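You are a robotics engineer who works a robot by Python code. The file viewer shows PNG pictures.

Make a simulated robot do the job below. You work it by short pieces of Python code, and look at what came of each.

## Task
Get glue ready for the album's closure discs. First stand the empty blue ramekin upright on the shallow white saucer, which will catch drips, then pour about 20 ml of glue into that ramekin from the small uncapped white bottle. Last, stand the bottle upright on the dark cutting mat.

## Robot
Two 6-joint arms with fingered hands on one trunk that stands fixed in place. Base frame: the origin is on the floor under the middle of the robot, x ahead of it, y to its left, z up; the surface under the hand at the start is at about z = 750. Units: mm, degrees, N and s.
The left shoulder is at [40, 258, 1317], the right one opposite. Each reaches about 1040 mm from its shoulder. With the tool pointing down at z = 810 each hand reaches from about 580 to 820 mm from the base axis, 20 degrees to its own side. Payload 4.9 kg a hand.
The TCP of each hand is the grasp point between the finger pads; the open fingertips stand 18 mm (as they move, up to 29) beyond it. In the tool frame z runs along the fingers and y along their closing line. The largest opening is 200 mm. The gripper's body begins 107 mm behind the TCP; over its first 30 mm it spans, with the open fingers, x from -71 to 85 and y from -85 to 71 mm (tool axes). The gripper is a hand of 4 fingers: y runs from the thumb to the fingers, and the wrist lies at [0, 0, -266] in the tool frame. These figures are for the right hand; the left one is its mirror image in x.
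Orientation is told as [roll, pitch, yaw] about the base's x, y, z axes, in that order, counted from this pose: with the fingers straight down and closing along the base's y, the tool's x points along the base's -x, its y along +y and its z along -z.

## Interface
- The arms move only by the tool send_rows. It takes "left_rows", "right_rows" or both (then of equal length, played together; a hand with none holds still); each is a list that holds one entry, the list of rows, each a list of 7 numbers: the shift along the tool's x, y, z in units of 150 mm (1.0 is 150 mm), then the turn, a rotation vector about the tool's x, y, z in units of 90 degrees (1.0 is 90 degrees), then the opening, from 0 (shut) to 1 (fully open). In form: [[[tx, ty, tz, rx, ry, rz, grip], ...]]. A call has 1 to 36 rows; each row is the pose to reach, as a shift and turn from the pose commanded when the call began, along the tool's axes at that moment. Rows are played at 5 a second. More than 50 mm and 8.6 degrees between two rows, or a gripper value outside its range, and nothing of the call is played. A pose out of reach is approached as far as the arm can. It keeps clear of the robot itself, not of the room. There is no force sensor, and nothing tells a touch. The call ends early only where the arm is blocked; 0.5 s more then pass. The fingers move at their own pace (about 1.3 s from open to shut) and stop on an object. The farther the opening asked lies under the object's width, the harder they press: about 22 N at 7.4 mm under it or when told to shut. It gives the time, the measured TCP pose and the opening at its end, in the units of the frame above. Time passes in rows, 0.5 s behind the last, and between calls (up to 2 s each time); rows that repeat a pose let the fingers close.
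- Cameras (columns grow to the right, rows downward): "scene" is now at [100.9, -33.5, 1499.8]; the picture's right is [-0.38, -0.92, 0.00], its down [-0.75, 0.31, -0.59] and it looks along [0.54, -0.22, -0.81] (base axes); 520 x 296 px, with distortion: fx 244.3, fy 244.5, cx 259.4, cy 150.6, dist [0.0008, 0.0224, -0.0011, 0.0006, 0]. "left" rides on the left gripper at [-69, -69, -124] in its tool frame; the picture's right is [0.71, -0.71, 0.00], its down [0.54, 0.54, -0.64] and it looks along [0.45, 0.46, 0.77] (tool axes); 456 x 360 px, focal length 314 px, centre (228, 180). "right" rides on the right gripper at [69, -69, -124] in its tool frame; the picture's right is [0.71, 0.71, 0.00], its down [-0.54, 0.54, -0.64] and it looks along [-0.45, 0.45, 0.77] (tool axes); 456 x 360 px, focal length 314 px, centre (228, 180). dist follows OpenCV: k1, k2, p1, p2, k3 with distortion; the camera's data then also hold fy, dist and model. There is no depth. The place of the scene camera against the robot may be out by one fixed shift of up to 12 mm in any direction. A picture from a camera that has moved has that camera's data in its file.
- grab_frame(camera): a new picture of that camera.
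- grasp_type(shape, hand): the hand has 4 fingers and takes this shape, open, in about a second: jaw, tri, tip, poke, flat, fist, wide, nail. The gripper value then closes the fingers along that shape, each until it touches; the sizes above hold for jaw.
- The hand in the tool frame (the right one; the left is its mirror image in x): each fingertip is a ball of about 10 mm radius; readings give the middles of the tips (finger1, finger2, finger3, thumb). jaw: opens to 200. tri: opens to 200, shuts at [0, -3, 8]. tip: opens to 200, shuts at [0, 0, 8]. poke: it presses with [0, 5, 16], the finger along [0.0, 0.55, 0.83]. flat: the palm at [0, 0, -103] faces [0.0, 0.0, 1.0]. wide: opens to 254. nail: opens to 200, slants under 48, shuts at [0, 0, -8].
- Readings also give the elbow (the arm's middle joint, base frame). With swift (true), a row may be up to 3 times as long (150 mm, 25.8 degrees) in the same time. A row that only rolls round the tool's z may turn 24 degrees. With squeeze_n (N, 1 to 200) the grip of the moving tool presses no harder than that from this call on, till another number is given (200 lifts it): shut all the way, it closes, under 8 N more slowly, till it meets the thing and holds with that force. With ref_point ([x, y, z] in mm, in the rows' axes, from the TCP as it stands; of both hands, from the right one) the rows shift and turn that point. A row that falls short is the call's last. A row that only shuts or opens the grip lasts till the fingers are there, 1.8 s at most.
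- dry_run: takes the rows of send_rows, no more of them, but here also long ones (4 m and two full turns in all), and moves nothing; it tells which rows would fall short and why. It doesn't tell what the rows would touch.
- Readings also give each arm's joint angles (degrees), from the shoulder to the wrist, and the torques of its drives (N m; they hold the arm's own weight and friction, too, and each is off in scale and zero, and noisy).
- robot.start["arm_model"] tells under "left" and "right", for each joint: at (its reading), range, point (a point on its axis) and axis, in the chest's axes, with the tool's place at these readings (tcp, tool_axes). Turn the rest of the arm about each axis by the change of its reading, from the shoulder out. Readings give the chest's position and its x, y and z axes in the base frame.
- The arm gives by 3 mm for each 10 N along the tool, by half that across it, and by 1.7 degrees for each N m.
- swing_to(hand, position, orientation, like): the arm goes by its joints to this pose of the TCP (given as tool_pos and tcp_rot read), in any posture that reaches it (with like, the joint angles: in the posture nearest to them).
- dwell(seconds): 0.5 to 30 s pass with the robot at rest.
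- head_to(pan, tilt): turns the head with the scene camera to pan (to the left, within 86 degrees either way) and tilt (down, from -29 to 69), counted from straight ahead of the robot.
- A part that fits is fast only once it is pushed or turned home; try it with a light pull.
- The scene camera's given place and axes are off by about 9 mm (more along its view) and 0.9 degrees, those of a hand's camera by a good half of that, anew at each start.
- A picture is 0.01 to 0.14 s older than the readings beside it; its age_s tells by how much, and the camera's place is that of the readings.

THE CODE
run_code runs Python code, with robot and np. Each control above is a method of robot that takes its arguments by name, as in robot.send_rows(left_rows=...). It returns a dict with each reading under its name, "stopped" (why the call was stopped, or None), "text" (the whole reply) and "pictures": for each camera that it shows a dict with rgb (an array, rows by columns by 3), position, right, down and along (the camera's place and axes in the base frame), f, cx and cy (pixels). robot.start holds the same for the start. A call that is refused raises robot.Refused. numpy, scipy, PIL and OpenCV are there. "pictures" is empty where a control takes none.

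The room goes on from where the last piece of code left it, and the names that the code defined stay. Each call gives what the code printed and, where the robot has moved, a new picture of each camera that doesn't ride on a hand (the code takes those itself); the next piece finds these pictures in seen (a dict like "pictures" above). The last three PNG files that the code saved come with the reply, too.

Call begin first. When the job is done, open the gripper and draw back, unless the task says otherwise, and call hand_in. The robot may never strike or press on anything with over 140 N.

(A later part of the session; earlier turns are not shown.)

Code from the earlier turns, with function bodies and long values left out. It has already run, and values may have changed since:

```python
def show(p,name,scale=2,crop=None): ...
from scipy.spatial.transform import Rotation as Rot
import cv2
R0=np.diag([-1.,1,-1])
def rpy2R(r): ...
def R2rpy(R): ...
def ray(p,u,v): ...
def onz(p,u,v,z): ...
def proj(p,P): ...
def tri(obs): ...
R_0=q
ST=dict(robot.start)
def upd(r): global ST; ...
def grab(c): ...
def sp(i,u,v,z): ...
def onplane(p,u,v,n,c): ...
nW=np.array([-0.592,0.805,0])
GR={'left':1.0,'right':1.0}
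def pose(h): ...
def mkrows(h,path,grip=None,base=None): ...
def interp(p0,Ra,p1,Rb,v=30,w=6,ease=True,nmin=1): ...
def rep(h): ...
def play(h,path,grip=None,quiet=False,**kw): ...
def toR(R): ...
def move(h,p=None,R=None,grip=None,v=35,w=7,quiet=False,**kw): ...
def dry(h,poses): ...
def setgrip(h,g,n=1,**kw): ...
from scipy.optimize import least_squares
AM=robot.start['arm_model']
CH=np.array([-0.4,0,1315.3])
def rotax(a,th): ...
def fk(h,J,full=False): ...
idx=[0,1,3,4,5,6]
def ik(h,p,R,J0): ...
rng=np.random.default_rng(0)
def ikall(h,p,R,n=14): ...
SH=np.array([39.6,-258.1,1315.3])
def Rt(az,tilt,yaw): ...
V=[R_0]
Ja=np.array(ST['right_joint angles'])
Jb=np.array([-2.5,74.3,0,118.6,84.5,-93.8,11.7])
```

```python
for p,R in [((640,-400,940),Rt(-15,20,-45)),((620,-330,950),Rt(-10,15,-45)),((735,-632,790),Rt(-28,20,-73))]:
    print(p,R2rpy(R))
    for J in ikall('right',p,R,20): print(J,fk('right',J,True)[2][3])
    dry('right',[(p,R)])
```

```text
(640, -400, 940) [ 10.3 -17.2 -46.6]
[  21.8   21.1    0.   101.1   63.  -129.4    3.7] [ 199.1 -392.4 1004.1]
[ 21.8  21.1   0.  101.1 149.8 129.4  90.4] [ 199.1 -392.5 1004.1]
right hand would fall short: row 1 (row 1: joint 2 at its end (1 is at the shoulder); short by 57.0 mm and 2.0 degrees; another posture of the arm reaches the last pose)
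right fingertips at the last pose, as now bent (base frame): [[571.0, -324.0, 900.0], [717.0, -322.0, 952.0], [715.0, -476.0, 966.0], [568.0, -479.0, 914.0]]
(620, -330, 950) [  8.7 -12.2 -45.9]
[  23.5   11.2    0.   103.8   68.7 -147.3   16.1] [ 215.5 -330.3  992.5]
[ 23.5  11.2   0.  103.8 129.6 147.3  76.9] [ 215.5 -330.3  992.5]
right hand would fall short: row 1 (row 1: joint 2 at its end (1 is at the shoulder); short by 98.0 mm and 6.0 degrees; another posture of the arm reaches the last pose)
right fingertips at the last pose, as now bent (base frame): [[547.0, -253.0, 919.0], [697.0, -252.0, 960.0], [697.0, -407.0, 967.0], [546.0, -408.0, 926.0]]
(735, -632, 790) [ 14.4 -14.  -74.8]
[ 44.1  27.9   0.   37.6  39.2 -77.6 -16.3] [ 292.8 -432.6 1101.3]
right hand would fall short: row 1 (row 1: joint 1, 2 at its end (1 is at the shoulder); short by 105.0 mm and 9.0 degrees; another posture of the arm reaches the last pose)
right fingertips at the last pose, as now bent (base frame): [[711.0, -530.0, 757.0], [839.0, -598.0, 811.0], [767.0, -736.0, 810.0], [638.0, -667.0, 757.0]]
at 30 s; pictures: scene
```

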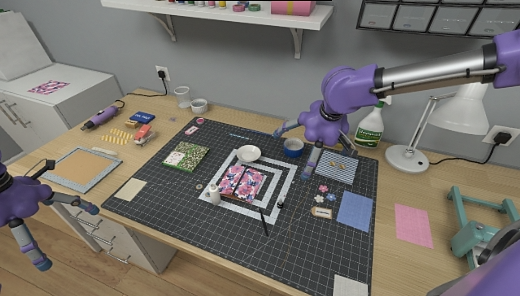

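```python
Ja=np.array(ST['right_joint angles']);Rb=Rt(-15,22,-45);Pb=np.array([630,-410,975.])
Jb,e=ik('right',Pb,Rb,[21.8,21.1,0,101.1,63,-129.4,3.7]);print(Jb,e)
ok=True
for s in np.linspace(0,1,8):
    P,R,pts=fk('right',Ja+(Jb-Ja)*s,True);print(P,R2rpy(R),pts[3],pts[5],round(nW@pts[5]))
    ok&=P[2]>900
if ok:
  r=upd(robot.swing_to(hand='right',position=list(map(float,Pb)),orientation=list(map(float,R2rpy(Rb))),like=list(map(float,Jb))));rep('right')
  V.append(grab('right'));show(V[-1],'v1.png',2)
```

```text
[  21.6   25.1    0.   105.6   69.1 -132.8    8.1] 4.894096709364377e-13
[ 539.1 -500.2  998.2] [ 11.  -22.3 -47.2] [ 104.3 -616.8 1401.6] [ 434.8 -462.  1239.6] -629
[ 546.1 -527.1 1001.6] [ 12.  -24.  -50.2] [  78.1 -630.2 1335.8] [ 435.7 -481.4 1238.9] -645
[ 552.4 -542.5  997.4] [ 12.8 -24.7 -52.6] [  66.  -628.4 1265.1] [ 439.9 -492.2 1232.8] -657
[ 560.6 -544.4  988.1] [ 13.2 -24.4 -54.2] [  68.8 -611.6 1194.8] [ 448.9 -493.1 1223.7] -663
[ 572.4 -531.6  977. ] [ 13.1 -23.4 -54.6] [  85.8 -580.5 1130.2] [ 463.7 -482.9 1214.5] -663
[ 588.6 -504.2  968.5] [ 12.8 -21.9 -53.5] [ 114.9 -536.2 1075.9] [ 483.9 -461.3 1208.9] -658
[ 608.4 -462.9  966.6] [ 12.2 -20.3 -51. ] [ 152.7 -480.7 1036.1] [ 508.1 -428.2 1210.2] -646
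[ 630. -410.  975.] [ 11.4 -18.9 -46.9] [ 194.7 -416.2 1013.2] [ 533.9 -384.2 1221.4] -625
right t 34.7 pos [621.0, -427.8, 972.0] rot [14.5, -18.8, -48.2] w 199.5 J [-41.9, 147.8, 0.0, 107.2, 102.7, -18.9, 11.3] elbow [277.0, -456.3, 1529.5] stop None
at 35 s; pictures: scene, v1.png
```

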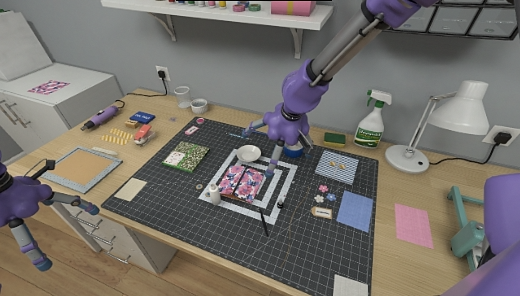

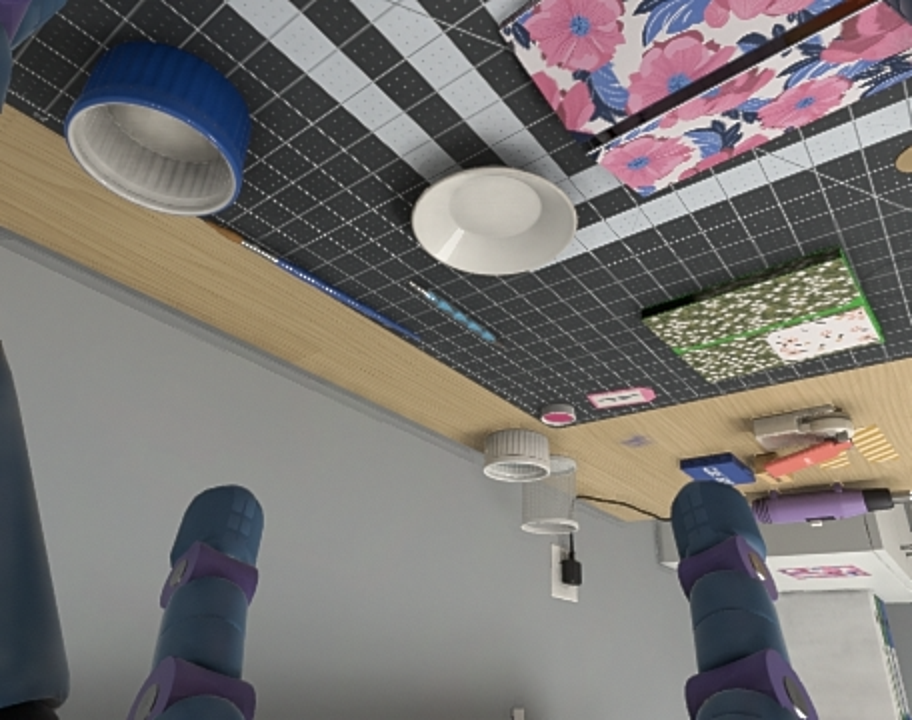

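```python
print(r['text'])
print([m for m in dir(robot) if not m.startswith('_')])
```

```text
clock: 34.7
left_tool_pos: [736.2, 259.1, 893.1]
left_tcp_rot: [-0.1, 0.0, 0.0]
left_grip_width: 199.9
left_shape: jaw
left_fingertips: [[-110.5, 0.3, 8.1], [0.1, 109.9, 8.2], [109.9, 0.0, 7.4], [0.2, -109.8, 7.7]]
left_joint angles: [48.7, 0.0, 0.0, 55.2, 47.5, -130.9, 137.6]
left_joint torques: [25.56, 3.53, 2.21, 16.79, 0.23, 0.14, 0.2]
left_elbow: [342.0, 258.6, 1096.4]
right_tool_pos: [621.0, -427.8, 972.0]
right_tcp_rot: [14.5, -18.8, -48.2]
right_grip_width: 199.5
right_shape: jaw
right_fingertips: [[110.0, 0.0, 8.1], [-0.1, 109.7, 7.5], [-109.2, 0.6, 8.0], [-0.4, -109.4, 7.8]]
right_joint angles: [-41.9, 147.8, 0.0, 107.2, 102.7, -18.9, 11.3]
right_joint torques: [22.12, 9.11, -0.5, -8.99, -0.57, 0.3, 0.23]
right_elbow: [277.0, -456.3, 1529.5]
chest position: [-0.4, 0.0, 1315.3]
chest axes: [[1.0, 0.0, 0.0], [0.0, 1.0, 0.0], [0.0, 0.0, 1.0]]
head pan, tilt: [-32.0, 42.1]
['Refused', 'start']
at 35 s; pictures: none, as the robot has not moved
```

```python
def wristpos(h,j1,j2,e): return fk(h,[j1,j2,0,e,0,0,0],True)[2][5]
Rb=Rt(0,22,-45)
def crosspath(a,b,n,off=0):
    out=[]
    for s in np.linspace(0,1,n):
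        j=np.array(a)+(np.array(b)-np.array(a))*s
        out.append((wristpos('right',*j)+266*Rb[:,2],Rb))
    return out
for a,b in [((8,102,112),(-6,80,112)),((12,100,112),(-8,82,112)),((0,105,112),(0,75,112))]:
    cp=crosspath(a,b,9)+crosspath(b,(22,25,106),8)[1:]
    print(a,b,[c[0].round() for c in cp[::4]])
    dry('right',cp)
```

```text
(8, 102, 112) (-6, 80, 112) [array([ 542., -507., 1179.]), array([ 553., -513., 1080.]), array([ 546., -509.,  981.]), array([ 585., -466.,  961.])]
every row is in reach
right fingertips at the last pose, as now bent (base frame): [[571.0, -289.0, 944.0], [717.0, -286.0, 997.0], [718.0, -441.0, 1002.0], [572.0, -444.0, 949.0]]
(12, 100, 112) (-8, 82, 112) [array([ 535., -509., 1198.]), array([ 553., -513., 1088.]), array([ 544., -510.,  976.]), array([ 583., -469.,  957.])]
every row is in reach
right fingertips at the last pose, as now bent (base frame): [[571.0, -289.0, 944.0], [717.0, -286.0, 997.0], [718.0, -441.0, 1002.0], [572.0, -444.0, 949.0]]
(0, 105, 112) (0, 75, 112) [array([ 553., -504., 1134.]), array([ 553., -513., 1069.]), array([ 553., -504., 1003.]), array([ 591., -459.,  973.])]
every row is in reach
right fingertips at the last pose, as now bent (base frame): [[571.0, -289.0, 944.0], [717.0, -286.0, 997.0], [718.0, -441.0, 1002.0], [572.0, -444.0, 949.0]]
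at 35 s; pictures: scene
```

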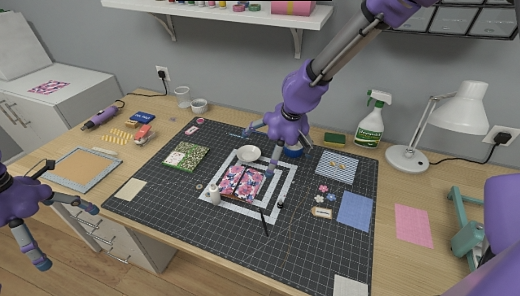

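```python
cp=crosspath((8,102,112),(-6,80,112),11)
move('right',(560,-480,1020),Rb)
move('right',cp[0][0],Rb)
V.append(grab('right'))
play('right',cp[1:]+crosspath((-6,80,112),(2,65,111),5)[1:])
```

```text
right t 36.2 pos [571.5, -460.9, 1027.9] rot [13.0, -15.6, -46.0] w 199.5 J [-26.2, 129.2, 0.0, 112.5, 110.7, -39.9, -0.8] elbow [175.2, -548.5, 1512.6] stop None
right t 38.1 pos [542.5, -506.3, 1180.2] rot [15.8, -15.4, -47.1] w 199.5 J [7.5, 102.6, 0.0, 112.1, 120.9, -85.4, 2.5] elbow [62.3, -620.6, 1400.9] stop None
right t 41.3 pos [559.1, -494.5, 970.1] rot [15.8, -15.3, -47.0] w 199.5 J [1.8, 64.4, 0.0, 110.8, 88.2, -95.6, 2.8] elbow [79.7, -597.9, 1155.7] stop None
at 41 s; pictures: scene
```

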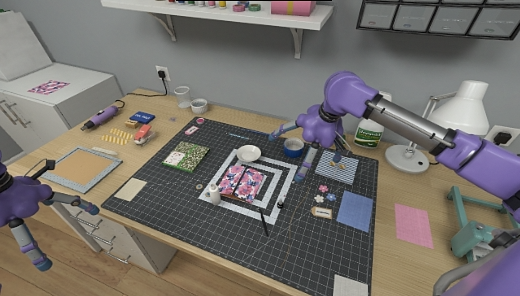

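```python
def chk(h,poses,J=None,verbose=True):
    J=np.array(ST[h+'_joint angles']) if J is None else np.array(J,float)
    p0,Ra=fk(h,J);worst=0
    for p,R in poses:
        p=np.array(p,float);R=toR(R)
        for pp,RR in interp(p0,Ra,p,R,60,15,False):
            J,e=ik(h,pp,RR,J);worst=max(worst,e)
        if verbose:
            pts=fk(h,J,True)[2];print('  J',J,'err',round(worst,1),'elbow',pts[3].round(),'wrist',pts[5].round())
        p0,Ra=p,R
    return worst,J
poses=[((690,-450,910),Rt(-15,20,-60)),((690,-470,910),Rt(-15,20,-135)),((680,-330,930),Rt(-15,20,-30)),((690,-330,940),Rt(-15,20,45)),((740,-480,900),Rt(-15,25,100))]
w,_=chk('right',poses)
if w<1:
    ims=[]
    for p,R in poses:
        move('right',p,R);V.append(grab('right'));ims.append(V[-1]['rgb'])
    ims.append(V[4]['rgb'])
    show({'rgb':np.vstack([np.hstack(ims[:3]),np.hstack(ims[3:])])},'v.png',1.3)
```

```text
J [  27.4   23.     0.    86.3   56.4 -116.     6. ] err 0.0 elbow [ 227. -404. 1025.] wrist [ 602. -426. 1160.]
  J [  27.7   25.3    0.    84.9   57.8 -114.5   79.5] err 0.0 elbow [ 225. -417. 1032.] wrist [ 602. -446. 1160.]
  J [  26.8    7.4    0.    94.7   47.9 -127.8  -15.8] err 0.0 elbow [ 236. -306. 1000.] wrist [ 592. -306. 1180.]
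  J [  28.9    7.2    0.    93.    48.1 -128.5  -90.6] err 0.0 elbow [ 247. -305. 1007.] wrist [ 602. -306. 1190.]
  J [  31.7   22.8    0.    76.4   47.9 -101.7 -164.4] err 0.0 elbow [ 248. -402. 1040.] wrist [ 632. -451. 1141.]
right t 43.2 pos [689.3, -450.7, 910.3] rot [14.4, -14.0, -62.1] w 199.5 J [27.2, 23.0, 0.0, 86.4, 56.3, -115.9, 6.2] elbow [224.3, -405.0, 1027.3] stop None
right t 46.9 pos [689.5, -470.3, 910.1] rot [17.2, 10.2, -133.4] w 199.5 J [27.3, 25.6, 0.0, 85.0, 58.4, -114.0, 79.3] elbow [222.9, -419.4, 1032.3] stop None
right t 52.0 pos [680.8, -328.1, 928.7] rot [5.2, -19.4, -31.2] w 199.5 J [26.5, 7.0, 0.0, 94.8, 46.9, -127.2, -16.0] elbow [232.9, -301.5, 999.0] stop None
right t 55.6 pos [689.4, -331.4, 941.1] rot [-17.5, -9.8, 46.7] w 199.5 J [28.7, 7.6, 0.0, 93.1, 48.4, -128.3, -90.9] elbow [246.1, -306.9, 1007.0] stop None
right t 58.5 pos [739.5, -479.7, 898.9] rot [-22.9, 10.1, 98.0] w 199.5 J [31.5, 22.8, 0.0, 76.5, 48.1, -101.6, -164.6] elbow [246.8, -402.3, 1040.1] stop None
at 59 s; pictures: scene, v.png
```

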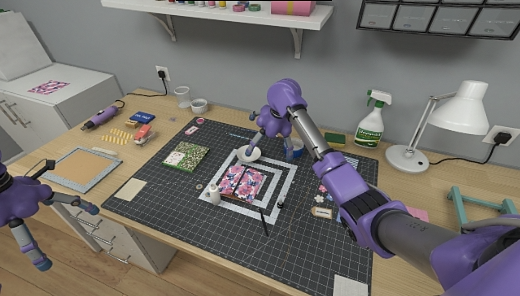

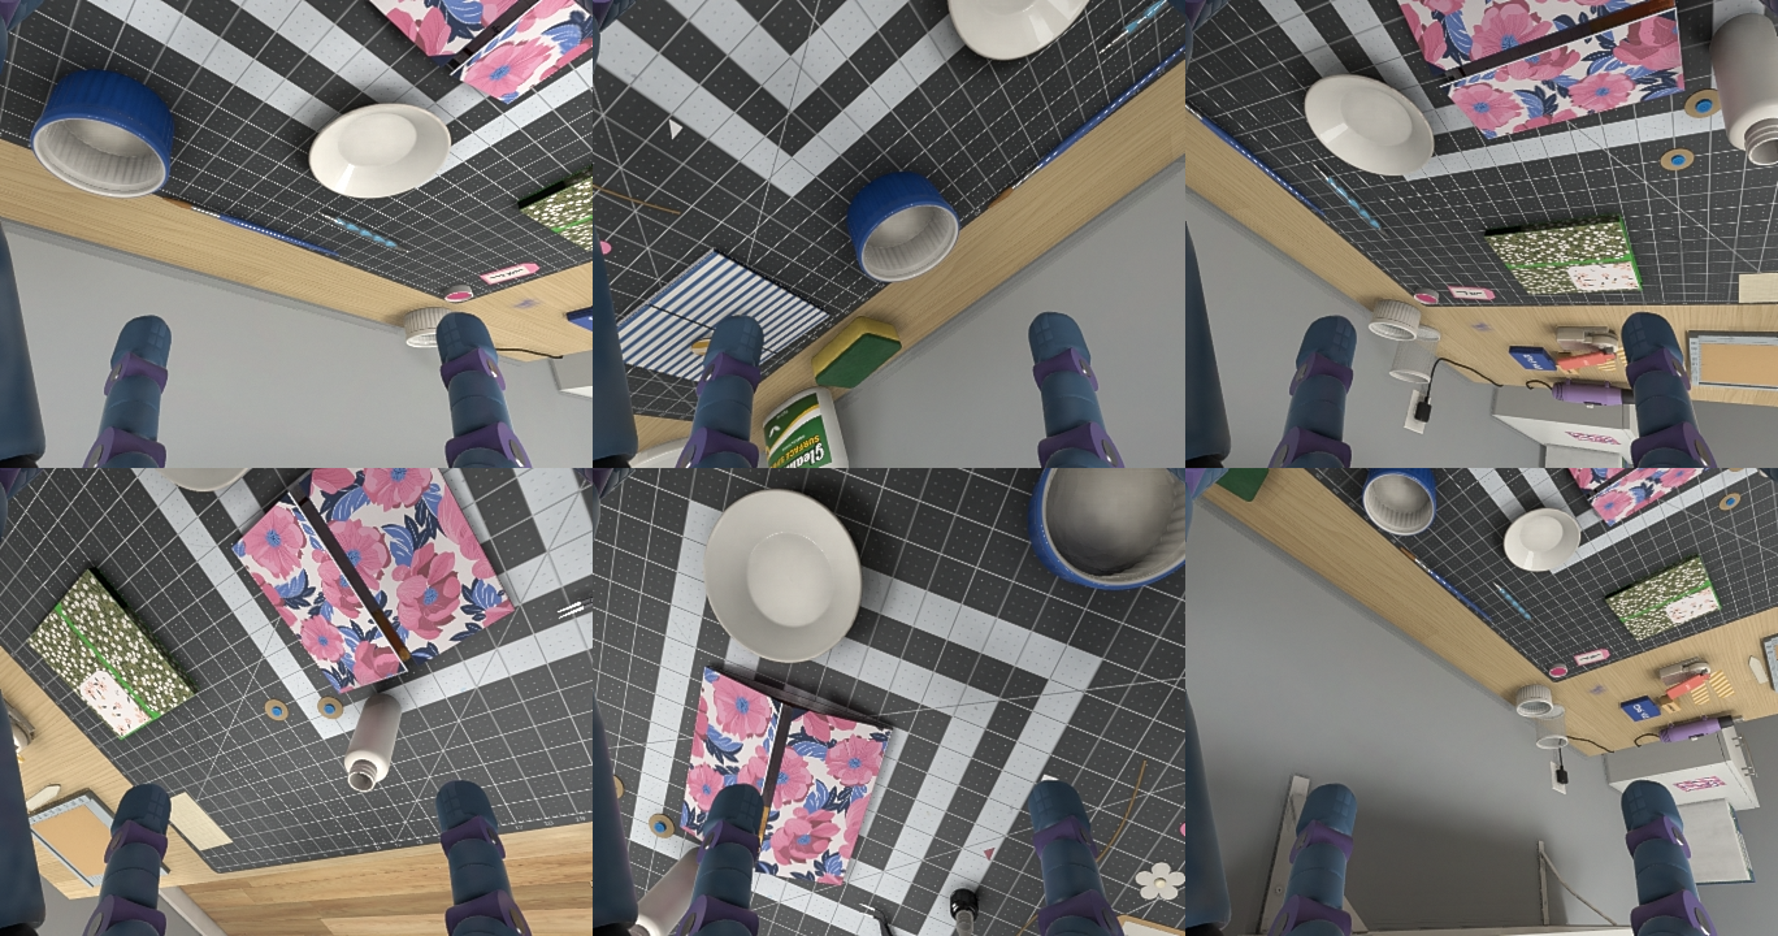

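```python
def mo(u,v): return ((u%592.8)/1.3-.5,(v%468)/1.3-.5)
h2=lambda u,v:(u/2-.5,v/2-.5)
c4=lambda u,v:(u/4+120-.5,v/4+100-.5)
tracks=[{0:c4(302,80),1:h2(416,280),2:h2(406,67),6:mo(797,199),9:mo(1106,659)},
{0:c4(388,106),1:h2(471,286),2:h2(467,76),6:mo(794,157),9:mo(1048,679)},
{0:c4(466,133),6:mo(792,104),9:mo(1001,699)},
{0:c4(548,528),7:mo(1407,178),9:mo(690,500)},
{0:c4(1034,435),7:mo(1677,159),8:mo(276,710),4:mo(1730,501)},
{0:c4(1063,352),7:mo(1703,105),8:mo(329,708),9:mo(660,826)},
{0:h2(497,190),1:h2(527,194),6:mo(675,128),9:mo(1049,778)}]
def camfix(p,x,e=None):
    # x: rotvec(deg) in camera axes, translation in camera axes
    M=np.array([p['right'],p['down'],p['along']]).T
    U,_,Wt=np.linalg.svd(M);M=U@Wt
    pos=np.array(p['position'])+M@x[3:6]
    M=M@Rot.from_rotvec(np.radians(x[:3])).as_matrix()
    if e is not None:
        pos=pos+e[3:6];M=Rot.from_rotvec(np.radians(e[:3])).as_matrix()@M
    q=dict(p);q.update(position=pos,right=M[:,0],down=M[:,1],along=M[:,2]);
    q['cx']=p['cx']-.5;q['cy']=p['cy']-.5
    return q
def res(x):
    cams=[camfix(p,x[:6]) for p in V];out=[]
    for t in tracks:
        Ps=np.array([onz(cams[i],*uv,x[6]) for i,uv in t.items()]);m=Ps.mean(0)
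        for i,uv in t.items(): out+=list(proj(cams[i],m)[0]-uv)
    return np.r_[out,x[:3]/0.6,x[3:6]/4]
s=least_squares(res,np.r_[np.zeros(6),750.]);print(np.round(s.x,2).tolist(),np.std(s.fun));XC=s.x[:6];ZM=s.x[6]
def ortho(p,z,x0=450,x1=950,y0=-750,y1=-100,res=1.0):
    xs=np.arange(x1,x0,-res);ys=np.arange(y1,y0,-res)
    Y,X=np.meshgrid(ys,xs);P=np.c_[X.ravel(),Y.ravel(),np.full(X.size,z)]
    uv=proj(p,P).reshape(*X.shape,2).astype(np.float32)
    uv[((P-p['position'])@p['along']).reshape(X.shape)<=0]=-10
    return cv2.remap(np.asarray(p['rgb']).astype(np.uint8),uv[...,0],uv[...,1],cv2.INTER_CUBIC)
O=[ortho(camfix(p,XC),ZM) for p in V]
show({'rgb':np.vstack([np.hstack([O[0],O[5],O[6]]),np.hstack([O[7],O[8],O[9]])])},'v.png',1)
```

```text
[-0.12, 0.1, 0.31, -4.77, 2.06, 6.57, 756.94] 0.8050665906029949
at 59 s; pictures: v.png
```

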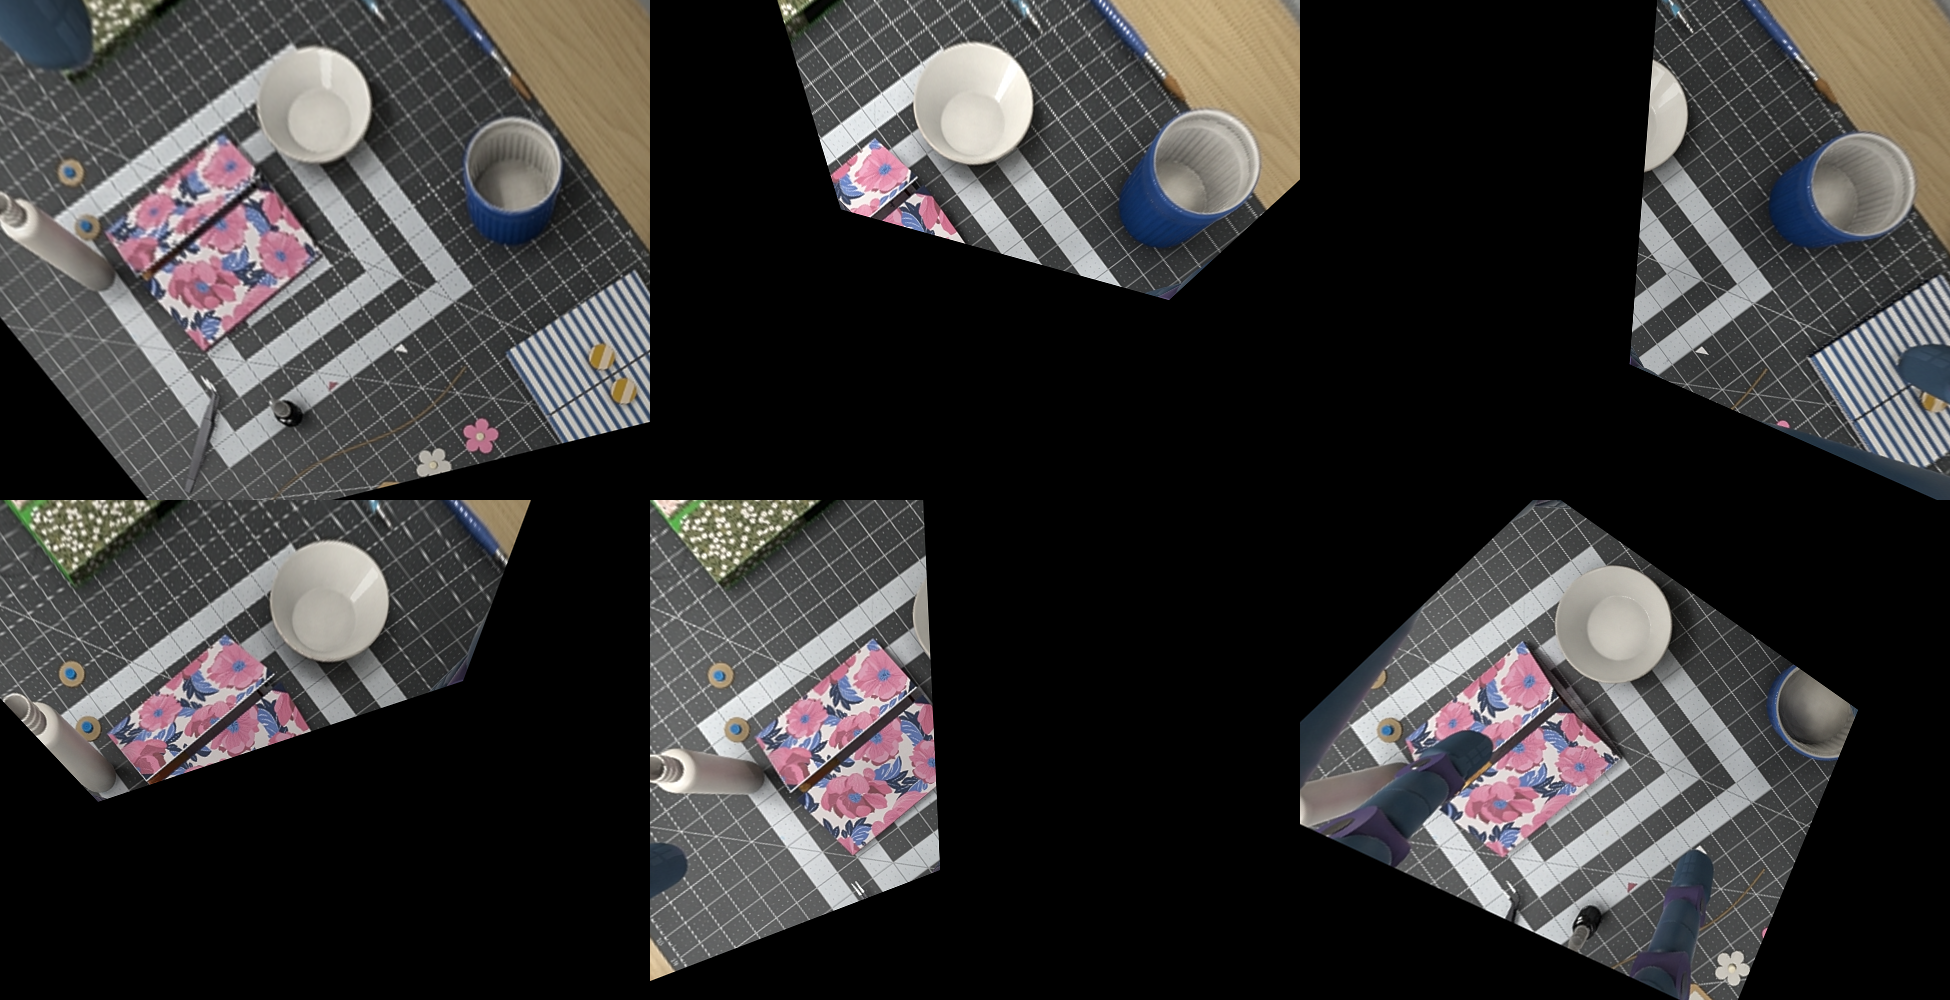

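```python
def fingermask(p):
    m=np.ones((360,456),np.uint8)
    cv2.fillPoly(m,[np.array([[0,0],[38,0],[10,60],[10,170],[45,360],[0,360]]),np.array([[60,360],[80,250],[110,235],[140,245],[135,360]]),np.array([[328,245],[360,235],[390,260],[420,360],[345,360]]),np.array([[436,0],[456,0],[456,20]])],0)
    return m
def flatmask(o):
    # mat pixels: low saturation
    hsv=cv2.cvtColor(cv2.GaussianBlur(o,(0,0),1.2),cv2.COLOR_RGB2HSV)
    return ((hsv[...,1]<45)&(o.sum(2)>30)).astype(np.uint8)
OBJ=[(np.array([822,-417.]),62,25),(np.array([745,-610.]),50,55),(np.array([678,-195.]),24,105),(np.array([540,-388.]),18,55),(np.array([700,-315.]),100,25)]
def objmask(p,m,OBJ,z):
    for c,r,hh in OBJ:
        a=np.linspace(0,2*np.pi,24);P=np.vstack([np.c_[c[0]+r*np.cos(a),c[1]+r*np.sin(a),np.full(24,zz)] for zz in (z,z+hh)])
        if ((P-p['position'])@p['along']).min()<10: continue
        cv2.fillConvexPoly(m,cv2.convexHull(np.clip(proj(p,P),-2000,2000).astype(np.int32)),0)
    return m
def dense(cams,z,masks,OBJ,sr=5):
    Os=[];Ms=[]
    for p,m in zip(cams,masks):
        o=ortho(p,z);q=dict(p);q['rgb']=objmask(p,m.copy(),OBJ,z)*255
        M=(ortho(q,z)>250)&(flatmask(o)>0)
        g=cv2.cvtColor(o,cv2.COLOR_RGB2GRAY).astype(np.float32);g=cv2.GaussianBlur(g,(0,0),1.3)
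        Os.append(g);Ms.append(M)
    tr=[];hw=17
    for r in range(25,475,25):
        for c in range(25,625,25):
            vs=[i for i in range(len(cams)) if Ms[i][r-hw:r+hw+1,c-hw:c+hw+1].mean()>0.985]
            if len(vs)<2: continue
            P=np.array([950-r,-100-c,z]);ds=[np.linalg.norm(P-cams[i]['position'])**2/(cams[i]['position'][2]-z) for i in vs]
            ref=vs[int(np.argmin(ds))];T=Os[ref][r-hw:r+hw+1,c-hw:c+hw+1];t={ref:tuple(proj(cams[ref],P)[0])}
            gy,gx=np.gradient(T);ev=np.linalg.eigvalsh(np.cov(gx.ravel(),gy.ravel()))
            if ev[0]<0.12*ev[1]: continue
            for i in vs:
                if i==ref: continue
                cc=cv2.matchTemplate(Os[i][r-hw-sr:r+hw+1+sr,c-hw-sr:c+hw+1+sr],T,cv2.TM_CCOEFF_NORMED)
                a,b=np.unravel_index(cc.argmax(),cc.shape)
                if cc[a,b]<0.75 or min(a,b)==0 or max(a,b)==2*sr: continue
                da=(cc[a-1,b]-cc[a+1,b])/(2*(cc[a-1,b]-2*cc[a,b]+cc[a+1,b]));db=(cc[a,b-1]-cc[a,b+1])/(2*(cc[a,b-1]-2*cc[a,b]+cc[a,b+1]))
                t[i]=tuple(proj(cams[i],P-np.array([a-sr+da,b-sr+db,0]))[0])
            if len(t)>1: tr.append(t)
    return tr
def onzv(p,uv,z):
    d=p['along']+np.outer((uv[:,0]-p['cx'])/p['f'],p['right'])+np.outer((uv[:,1]-p['cy'])/p['f'],p['down'])
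    return p['position']+d*((z-p['position'][2])/d[:,2])[:,None]
def ba(V,tr,x0):
    n=len(V);ob=[(np.array([k for k,t in enumerate(tr) if i in t],int),np.array([t[i] for t in tr if i in t]).reshape(-1,2)) for i in range(n)]
    cnt=np.array([len(t) for t in tr])
    def res(x):
        E=x[7:].reshape(n,6);cams=[camfix(p,x[:6],E[i]) for i,p in enumerate(V)]
        m=np.zeros((len(tr),3))
        for i in range(n):
            if len(ob[i][0]): m[ob[i][0]]+=onzv(cams[i],ob[i][1],x[6])
        m/=cnt[:,None]
        out=[(proj(cams[i],m[ob[i][0]])-ob[i][1]).ravel()/0.4 for i in range(n) if len(ob[i][0])]
        return np.r_[np.concatenate(out),x[:3]/0.6,x[3:6]/5,(E[:,:3]/0.1).ravel(),(E[:,3:]/0.5).ravel()]
    s=least_squares(res,np.r_[x0,np.zeros(6*n)],loss='soft_l1')
    cov=np.linalg.inv(s.jac.T@s.jac)
    print(len(tr),np.round(s.x[:7],2).tolist(),np.round(np.sqrt(np.diag(cov))[:7],2).tolist(),np.median(np.abs(s.fun)))
    return s.x[:6],s.x[6],s.x[7:].reshape(n,6)
C=[camfix(p,XC) for p in V]
for it in range(2):
    tr=dense(C,ZM,[fingermask(p) for p in V],OBJ)
    XC,ZM,E=ba(V,tr,np.r_[XC,ZM]);C=[camfix(p,XC,E[i]) for i,p in enumerate(V)]
print(np.round(E,2).tolist())
```

```text
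109 [-0.08, -0.28, 0.47, -2.21, 0.14, 6.93, 752.78] [0.06, 0.1, 0.1, 0.47, 1.38, 1.74, 2.11] 0.14435584467074491
116 [-0.08, -0.29, 0.48, -2.19, 0.13, 6.87, 752.74] [0.06, 0.09, 0.1, 0.45, 1.39, 1.75, 2.11] 0.10028982478708315
[[0.0, 0.02, 0.13, -1.07, 0.24, 0.53], [-0.01, 0.04, -0.0, 0.54, 0.06, -0.03], [0.05, -0.02, 0.05, 0.03, -0.23, -0.14], [0.01, -0.02, -0.15, 0.15, -0.15, -0.17], [0.03, 0.06, -0.0, -0.13, 0.07, -0.07], [-0.03, -0.08, -0.04, 1.4, -0.13, 0.03], [-0.0, -0.04, -0.07, -0.25, 0.38, 0.3], [-0.02, 0.04, 0.0, -0.28, -0.11, 0.23], [-0.02, -0.09, 0.04, 0.13, -0.03, -0.22], [-0.0, 0.03, 0.03, -0.1, -0.02, -0.3]]
at 59 s; pictures: none, as the robot has not moved
```

```python
from scipy.ndimage import map_coordinates
from scipy.optimize import minimize
def circ(c,z,r,n=90,a0=0,a1=360):
    a=np.radians(np.linspace(a0,a1,n));return np.c_[c[0]+r*np.cos(a),c[1]+r*np.sin(a),np.full(n,z)]
def samp(img,uv): return map_coordinates(img,[uv[:,1],uv[:,0]],order=1,mode='constant',cval=np.nan)
def fitcirc(cams,x0,feat,d=0.8,sig=(2,0.7)):
    x=np.array(x0,float)
    for sg in sig:
        F=[cv2.GaussianBlur(feat(np.asarray(p['rgb']).astype(np.float32)),(0,0),sg) for p in cams]
        def f(x):
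            return -sum(np.nansum(samp(g,proj(p,circ(x,x[2],x[3]-d*sg)))-samp(g,proj(p,circ(x,x[2],x[3]+d*sg)))) for p,g in zip(cams,F))
        x=minimize(f,x,method='Nelder-Mead',options=dict(initial_simplex=np.vstack([x,x+2*np.eye(4)]))).x
    return x
def overlay(p,curves,cen=None,half=70,sc=4,flip=False):
    im=np.asarray(p['rgb']).astype(np.uint8)
    cu=proj(p,cen if cen is not None else np.vstack(curves).mean(0))[0]
    M=np.array([[sc,0,sc*(half-cu[0])],[0,sc,sc*(half-cu[1])]])
    o=cv2.warpAffine(im,M,(int(2*half*sc),)*2,flags=cv2.INTER_CUBIC)
    cols=[(255,0,0),(0,255,0),(255,255,0),(0,255,255),(255,0,255),(255,128,0)]
    for k,cv in enumerate(curves):
        for u,v in proj(p,cv)@M[:,:2].T+M[:,2]:
            if abs(u)<5000 and abs(v)<5000: cv2.circle(o,(int(round(u)),int(round(v))),1,cols[k%6],-1)
    return o[::-1,::-1] if flip else o
def mosaic(ims,nc,name='v.png',sc=1):
    while len(ims)%nc: ims=ims+[np.zeros_like(ims[0])]
    show({'rgb':np.vstack([np.hstack(ims[i:i+nc]) for i in range(0,len(ims),nc)])},name,sc)
print(tri([(C[5],*mo(100,154)),(C[6],*mo(909,238)),(C[0],*h2(325,340))]))
print(tri([(C[5],*mo(380,151)),(C[9],*mo(783,575)),(C[0],*h2(511,420)),(C[7],*mo(1369,124))]))
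print(tri([(C[8],*mo(362,779)),(C[0],*h2(836,406))]))
gray=lambda a:a[...,0]
ram=fitcirc([C[i] for i in (0,1,2,3,5,6)],[*tri([(C[5],*mo(100,154)),(C[6],*mo(909,238)),(C[0],*h2(325,340))])[0],41],gray)
sau=fitcirc([C[i] for i in (0,1,2,3,5,7,9)],[*tri([(C[5],*mo(380,151)),(C[9],*mo(783,575)),(C[0],*h2(511,420))])[0],55],gray)
print(ram,sau)
mosaic([overlay(C[i],[circ(ram,ram[2],ram[3],40),circ(ram,ZM,40,40)],half=65) for i in (3,5,6)]+[overlay(C[i],[circ(sau,sau[2],sau[3],40),circ(sau,ZM+4,31,40)],half=65) for i in (5,7,9)],3)
```

```text
(array([ 746.5, -612.3,  791.2]), [np.float64(2.7), np.float64(1.9), np.float64(1.2)])
(array([ 824.6, -422.9,  769.1]), [np.float64(2.5), np.float64(1.8), np.float64(1.4), np.float64(3.8)])
(array([ 673.6, -198.6,  846.6]), [np.float64(0.5), np.float64(0.5)])
[ 745.7 -610.4  799.9   42.9] [ 822.2 -422.2  777.1   54.4]
at 59 s; pictures: v.png
```

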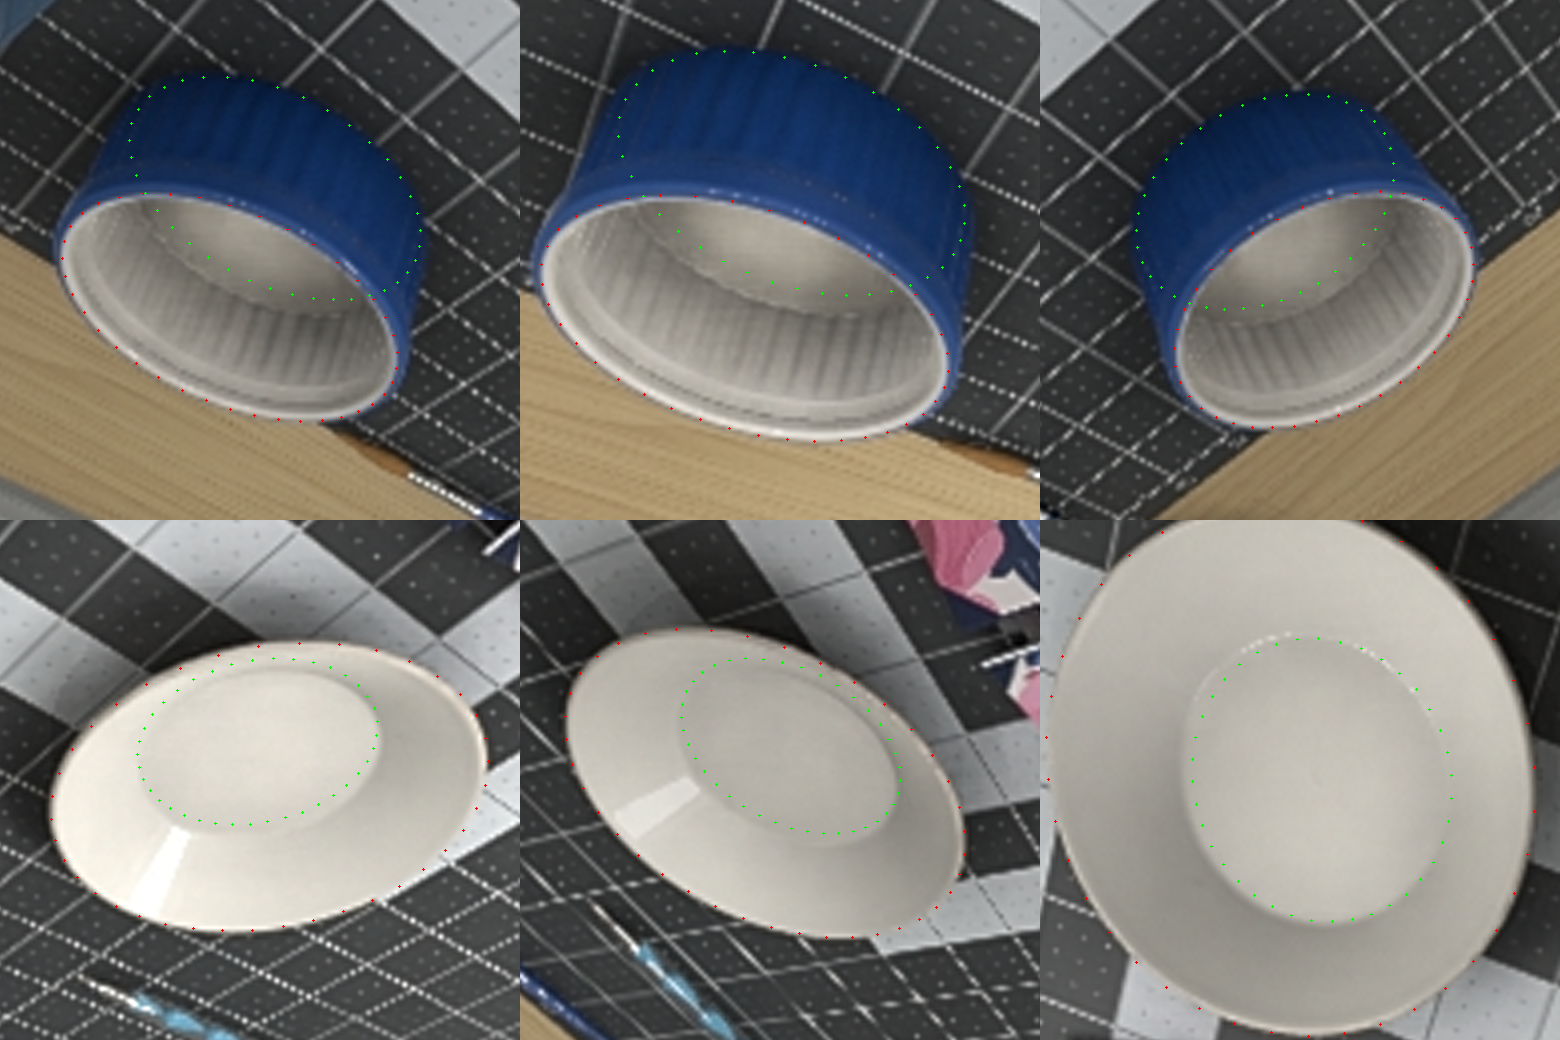

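```python
def azof(P): return np.degrees(np.arctan2(P[1]-SH[1],P[0]-SH[0]))
TI=15.5
az1=azof(ram);az2=azof(sau);print(az1,az2)
R1=Rt(az1,TI,az1-45);R2=Rt(az2,TI,az2-45)
def u_(a): return np.array([np.cos(np.radians(a)),np.sin(np.radians(a)),0])
ring1=np.array([ram[0],ram[1],ZM+33])+1.5*u_(az1);G1=ring1-8*R1[:,2]
ring2=np.array([sau[0],sau[1],766.4+33])+1.5*u_(az2);G2=ring2-8*R2[:,2]
print(G1,G2)
up=np.array([0,0,1.])
seq=[((720,-500,920),Rt(-20,18,20)),((720,-560,910),R1),(G1+70*up,R1),(G1,R1),(G1+60*up,R1),(G2+46*up,R2),(G2,R2)]
chk('right',seq);dry('right',seq)
```

```text
-26.518216528154454 -11.840009060470575
[ 745.1 -610.1  793.4] [ 821.5 -422.   807.1]
  J [  35.8   24.5    0.    73.9   54.9 -114.3  -80.1] err 0.0 elbow [ 265. -413. 1059.] wrist [ 643. -472. 1173.]
  J [  40.2   27.8    0.    63.7   54.1 -111.1    4.6] err 0.0 elbow [ 278. -432. 1084.] wrist [ 656. -528. 1166.]
  J [ 49.   27.6   0.   41.8  44.2 -94.  -10.4] err 0.0 elbow [ 311. -431. 1123.] wrist [ 682. -578. 1119.]
  J [ 52.2  25.5   0.   27.   36.8 -78.9 -18.6] err 0.0 elbow [ 326. -419. 1135.] wrist [ 682. -578. 1049.]
  J [ 49.   27.3   0.   40.4  43.3 -92.2 -11.4] err 0.0 elbow [ 311. -429. 1123.] wrist [ 682. -578. 1109.]
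  J [ 56.   11.9   0.   34.   32.4 -89.4 -16.6] err 0.0 elbow [ 360. -335. 1138.] wrist [ 752. -407. 1109.]
  J [ 59.7  11.4   0.   20.6  27.2 -77.1 -22.1] err 0.0 elbow [ 372. -332. 1159.] wrist [ 752. -407. 1063.]
every row is in reach
right fingertips at the last pose, as now bent (base frame): [[767.0, -331.0, 779.0], [914.0, -362.0, 821.0], [882.0, -514.0, 821.0], [735.0, -484.0, 780.0]]
at 59 s; pictures: scene
```

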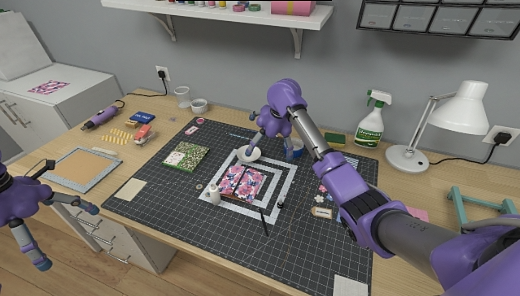

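```python
CMD={'right':pose('right'),'left':pose('left')}
def play(h,path,grip=None,quiet=False,k=0.3,**kw):
    i0=0
    while i0<len(path):
        part=path[i0:i0+36]
        g=grip[i0:i0+36] if hasattr(grip,'__len__') else grip
        rows=mkrows(h,part,g,CMD[h]);i0+=36
        r=upd(robot.send_rows(**{h+'_rows':[rows]},**kw))
        GR[h]=rows[-1][6];CMD[h]=part[-1]
        if r['stopped']: print('STOPPED',r['stopped'],r['text'][-400:]);break
    pm,Rm=pose(h);pc,Rc=CMD[h];dp=pm-pc;dr=Rot.from_matrix(Rm@Rc.T).as_rotvec()
    if not quiet: rep(h);print('   resid',dp,np.degrees(dr))
    if np.linalg.norm(dp)<5 and np.linalg.norm(dr)<0.03:
        CMD[h]=(pc+k*dp,Rot.from_rotvec(k*dr).as_matrix()@Rc)
    else: print('LARGE RESIDUAL',dp,np.degrees(dr))
    return r
def move(h,p=None,R=None,grip=None,v=35,w=7,quiet=False,**kw):
    p0,Ra=CMD[h]
    p=p0 if p is None else np.array(p,float); R=Ra if R is None else toR(R)
    return play(h,interp(p0,Ra,p,R,v,w),grip,quiet,**kw)
def dry(h,poses):
    rows=mkrows(h,[(np.array(p,float),toR(R)) for p,R in poses],base=CMD[h])
    r=robot.dry_run(**{h+'_rows':[rows]}); print(r['text']); return r
def gr(): return camfix(grab('right'),XC)
Rv=Rt(-26,24,100)
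print(chk('right',[((725,-600,880),Rv)]))
move('right',(725,-600,880),Rv)
A1=gr();show(A1,'a1.png',2)
move('right',(720,-580,900),Rt(-26,18,15))
A2=gr();show(A2,'a2.png',2)
move('right',G1+65*up,R1,grip=0.62)
A3=gr()
mosaic([overlay(A,[circ(ram,ram[2],ram[3],40),circ(ram,ZM,40,40)],half=110,sc=2.5) for A in (A1,A2,A3)],3)
```

```text
J [  33.6   30.8    0.    66.2   48.   -95.  -172. ] err 7.0 elbow [ 244. -449. 1066.] wrist [ 627. -547. 1124.]
(np.float64(7.023899946775346), array([  33.6,   30.8,    0. ,   66.2,   48. ,  -95. , -172. ]))
right t 60.0 pos [728.4, -580.3, 884.6] rot [-20.6, 13.2, 97.1] w 199.5 J [33.2, 30.0, 0.0, 67.4, 48.8, -95.1, -172.5] elbow [242.8, -445.8, 1062.8] stop None
   resid [ 3.4 19.7  4.6] [ 0.7 -0.7 -0.3]
LARGE RESIDUAL [ 3.4 19.7  4.6] [ 0.7 -0.7 -0.3]
right t 64.2 pos [721.6, -560.2, 906.2] rot [-11.8, -14.1, 16.1] w 199.5 J [37.7, 28.4, 0.0, 66.1, 53.1, -107.0, -82.7] elbow [268.1, -434.7, 1074.6] stop None
   resid [ 1.6 19.8  6.2] [ 0.4 -0.5 -0.3]
LARGE RESIDUAL [ 1.6 19.8  6.2] [ 0.4 -0.5 -0.3]
right t 68.5 pos [747.4, -591.1, 865.2] rot [11.7, -10.6, -72.8] w 123.1 J [47.0, 26.6, 0.0, 45.7, 45.1, -95.8, -7.6] elbow [307.8, -426.1, 1110.9] stop None
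   resid [ 2.3 19.   6.8] [ 0.5 -0.5 -0.1]
LARGE RESIDUAL [ 2.3 19.   6.8] [ 0.5 -0.5 -0.1]
at 68 s; pictures: scene, a1.png, a2.png, v.png
```

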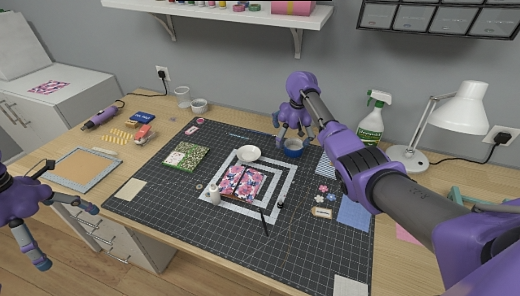

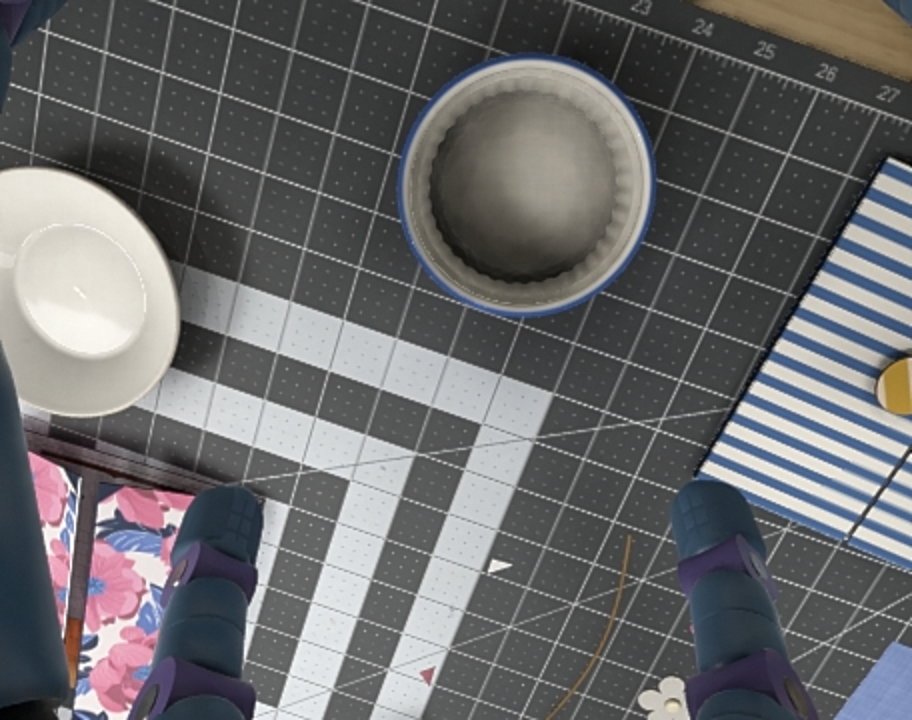

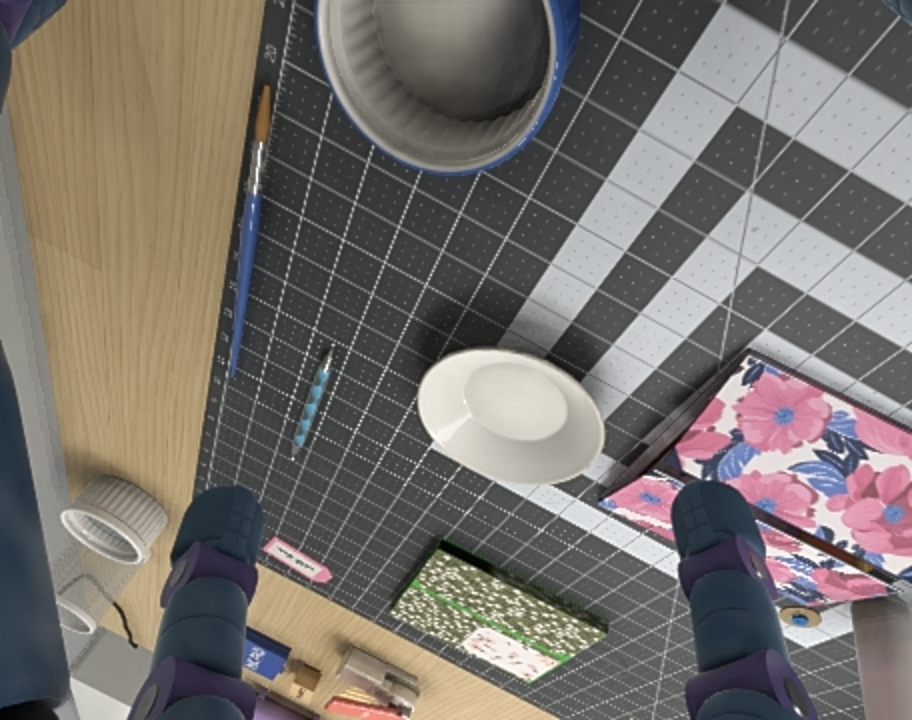

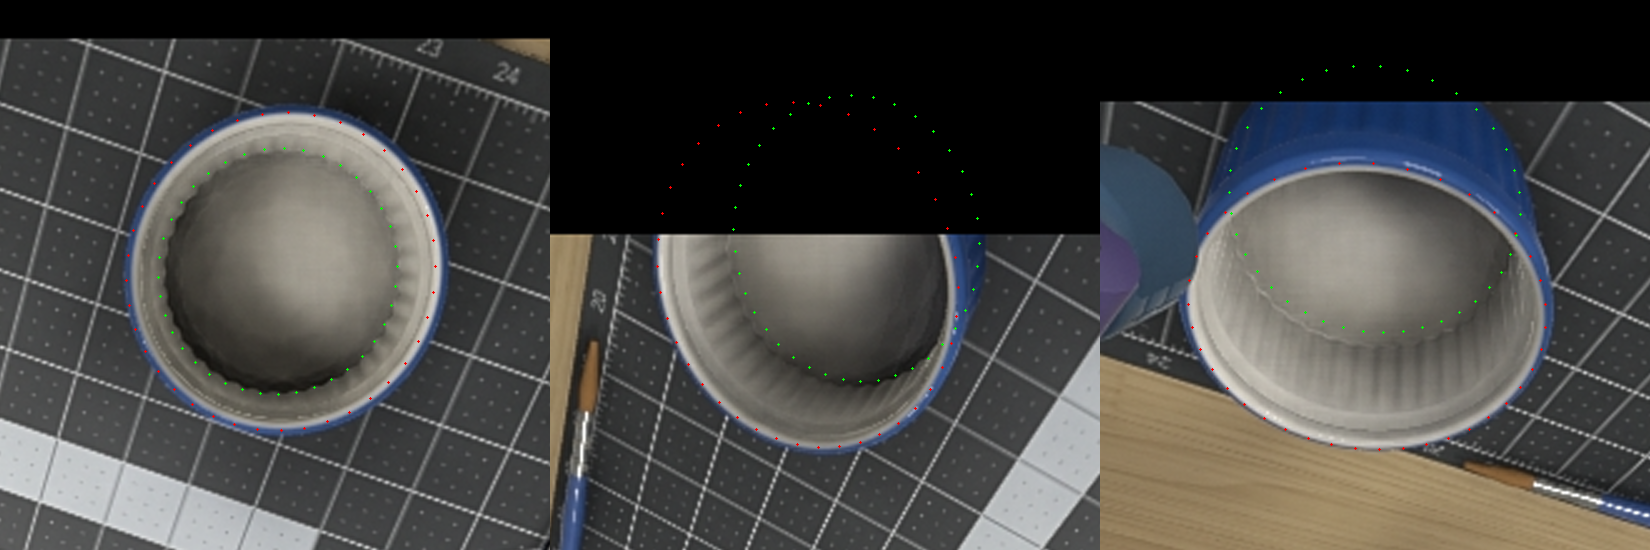

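```python
def sync(h): CMD[h]=pose(h)
def go(h,p=None,R=None,**kw):
    p=CMD[h][0] if p is None else np.array(p,float);R=CMD[h][1] if R is None else toR(R)
    w,J=chk(h,[(p,R)],verbose=False)
    if w>1: raise Exception(f'not reachable {w} {J}')
    r=move(h,p,R,**kw)
    if r['stopped'] or np.linalg.norm(pose(h)[0]-CMD[h][0])>5: raise Exception('fell short '+r['text'][-300:])
    return r
def tips(h):
    p,R=pose(h);return p+np.array(ST[h+'_fingertips'])@R.T
sync('right')
go('right',G1+60*up,R1,grip=0.58)
go('right',G1+35*up,R1,v=10)
print(tips('right'))
A4=gr()
show({'rgb':overlay(A4,[circ(ram,ram[2],ram[3],40),circ(ram,ZM,40,40),tips('right')],cen=A4['position']+100*A4['along'],half=228,sc=2,flip=True)},'v.png',1)
```

```text
right t 69.1 pos [746.8, -609.8, 853.9] rot [11.3, -10.9, -72.6] w 107.7 J [49.2, 27.3, 0.0, 40.0, 43.1, -91.6, -11.6] elbow [312.6, -430.0, 1125.4] stop None
   resid [1.7 0.3 0.5] [ 0.1 -0.2  0. ]
right t 70.5 pos [747.3, -609.8, 826.6] rot [11.3, -11.0, -72.6] w 115.9 J [49.7, 26.5, 0.0, 35.3, 40.4, -86.2, -14.5] elbow [316.4, -424.8, 1128.0] stop None
   resid [ 2.2  0.3 -1.8] [-0.  -0.2  0. ]
[[ 729.3 -547.4  805.4]
 [ 811.9 -588.3  831.3]
 [ 769.8 -675.   831.3]
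 [ 686.6 -633.3  805.5]]
at 71 s; pictures: scene, v.png
```

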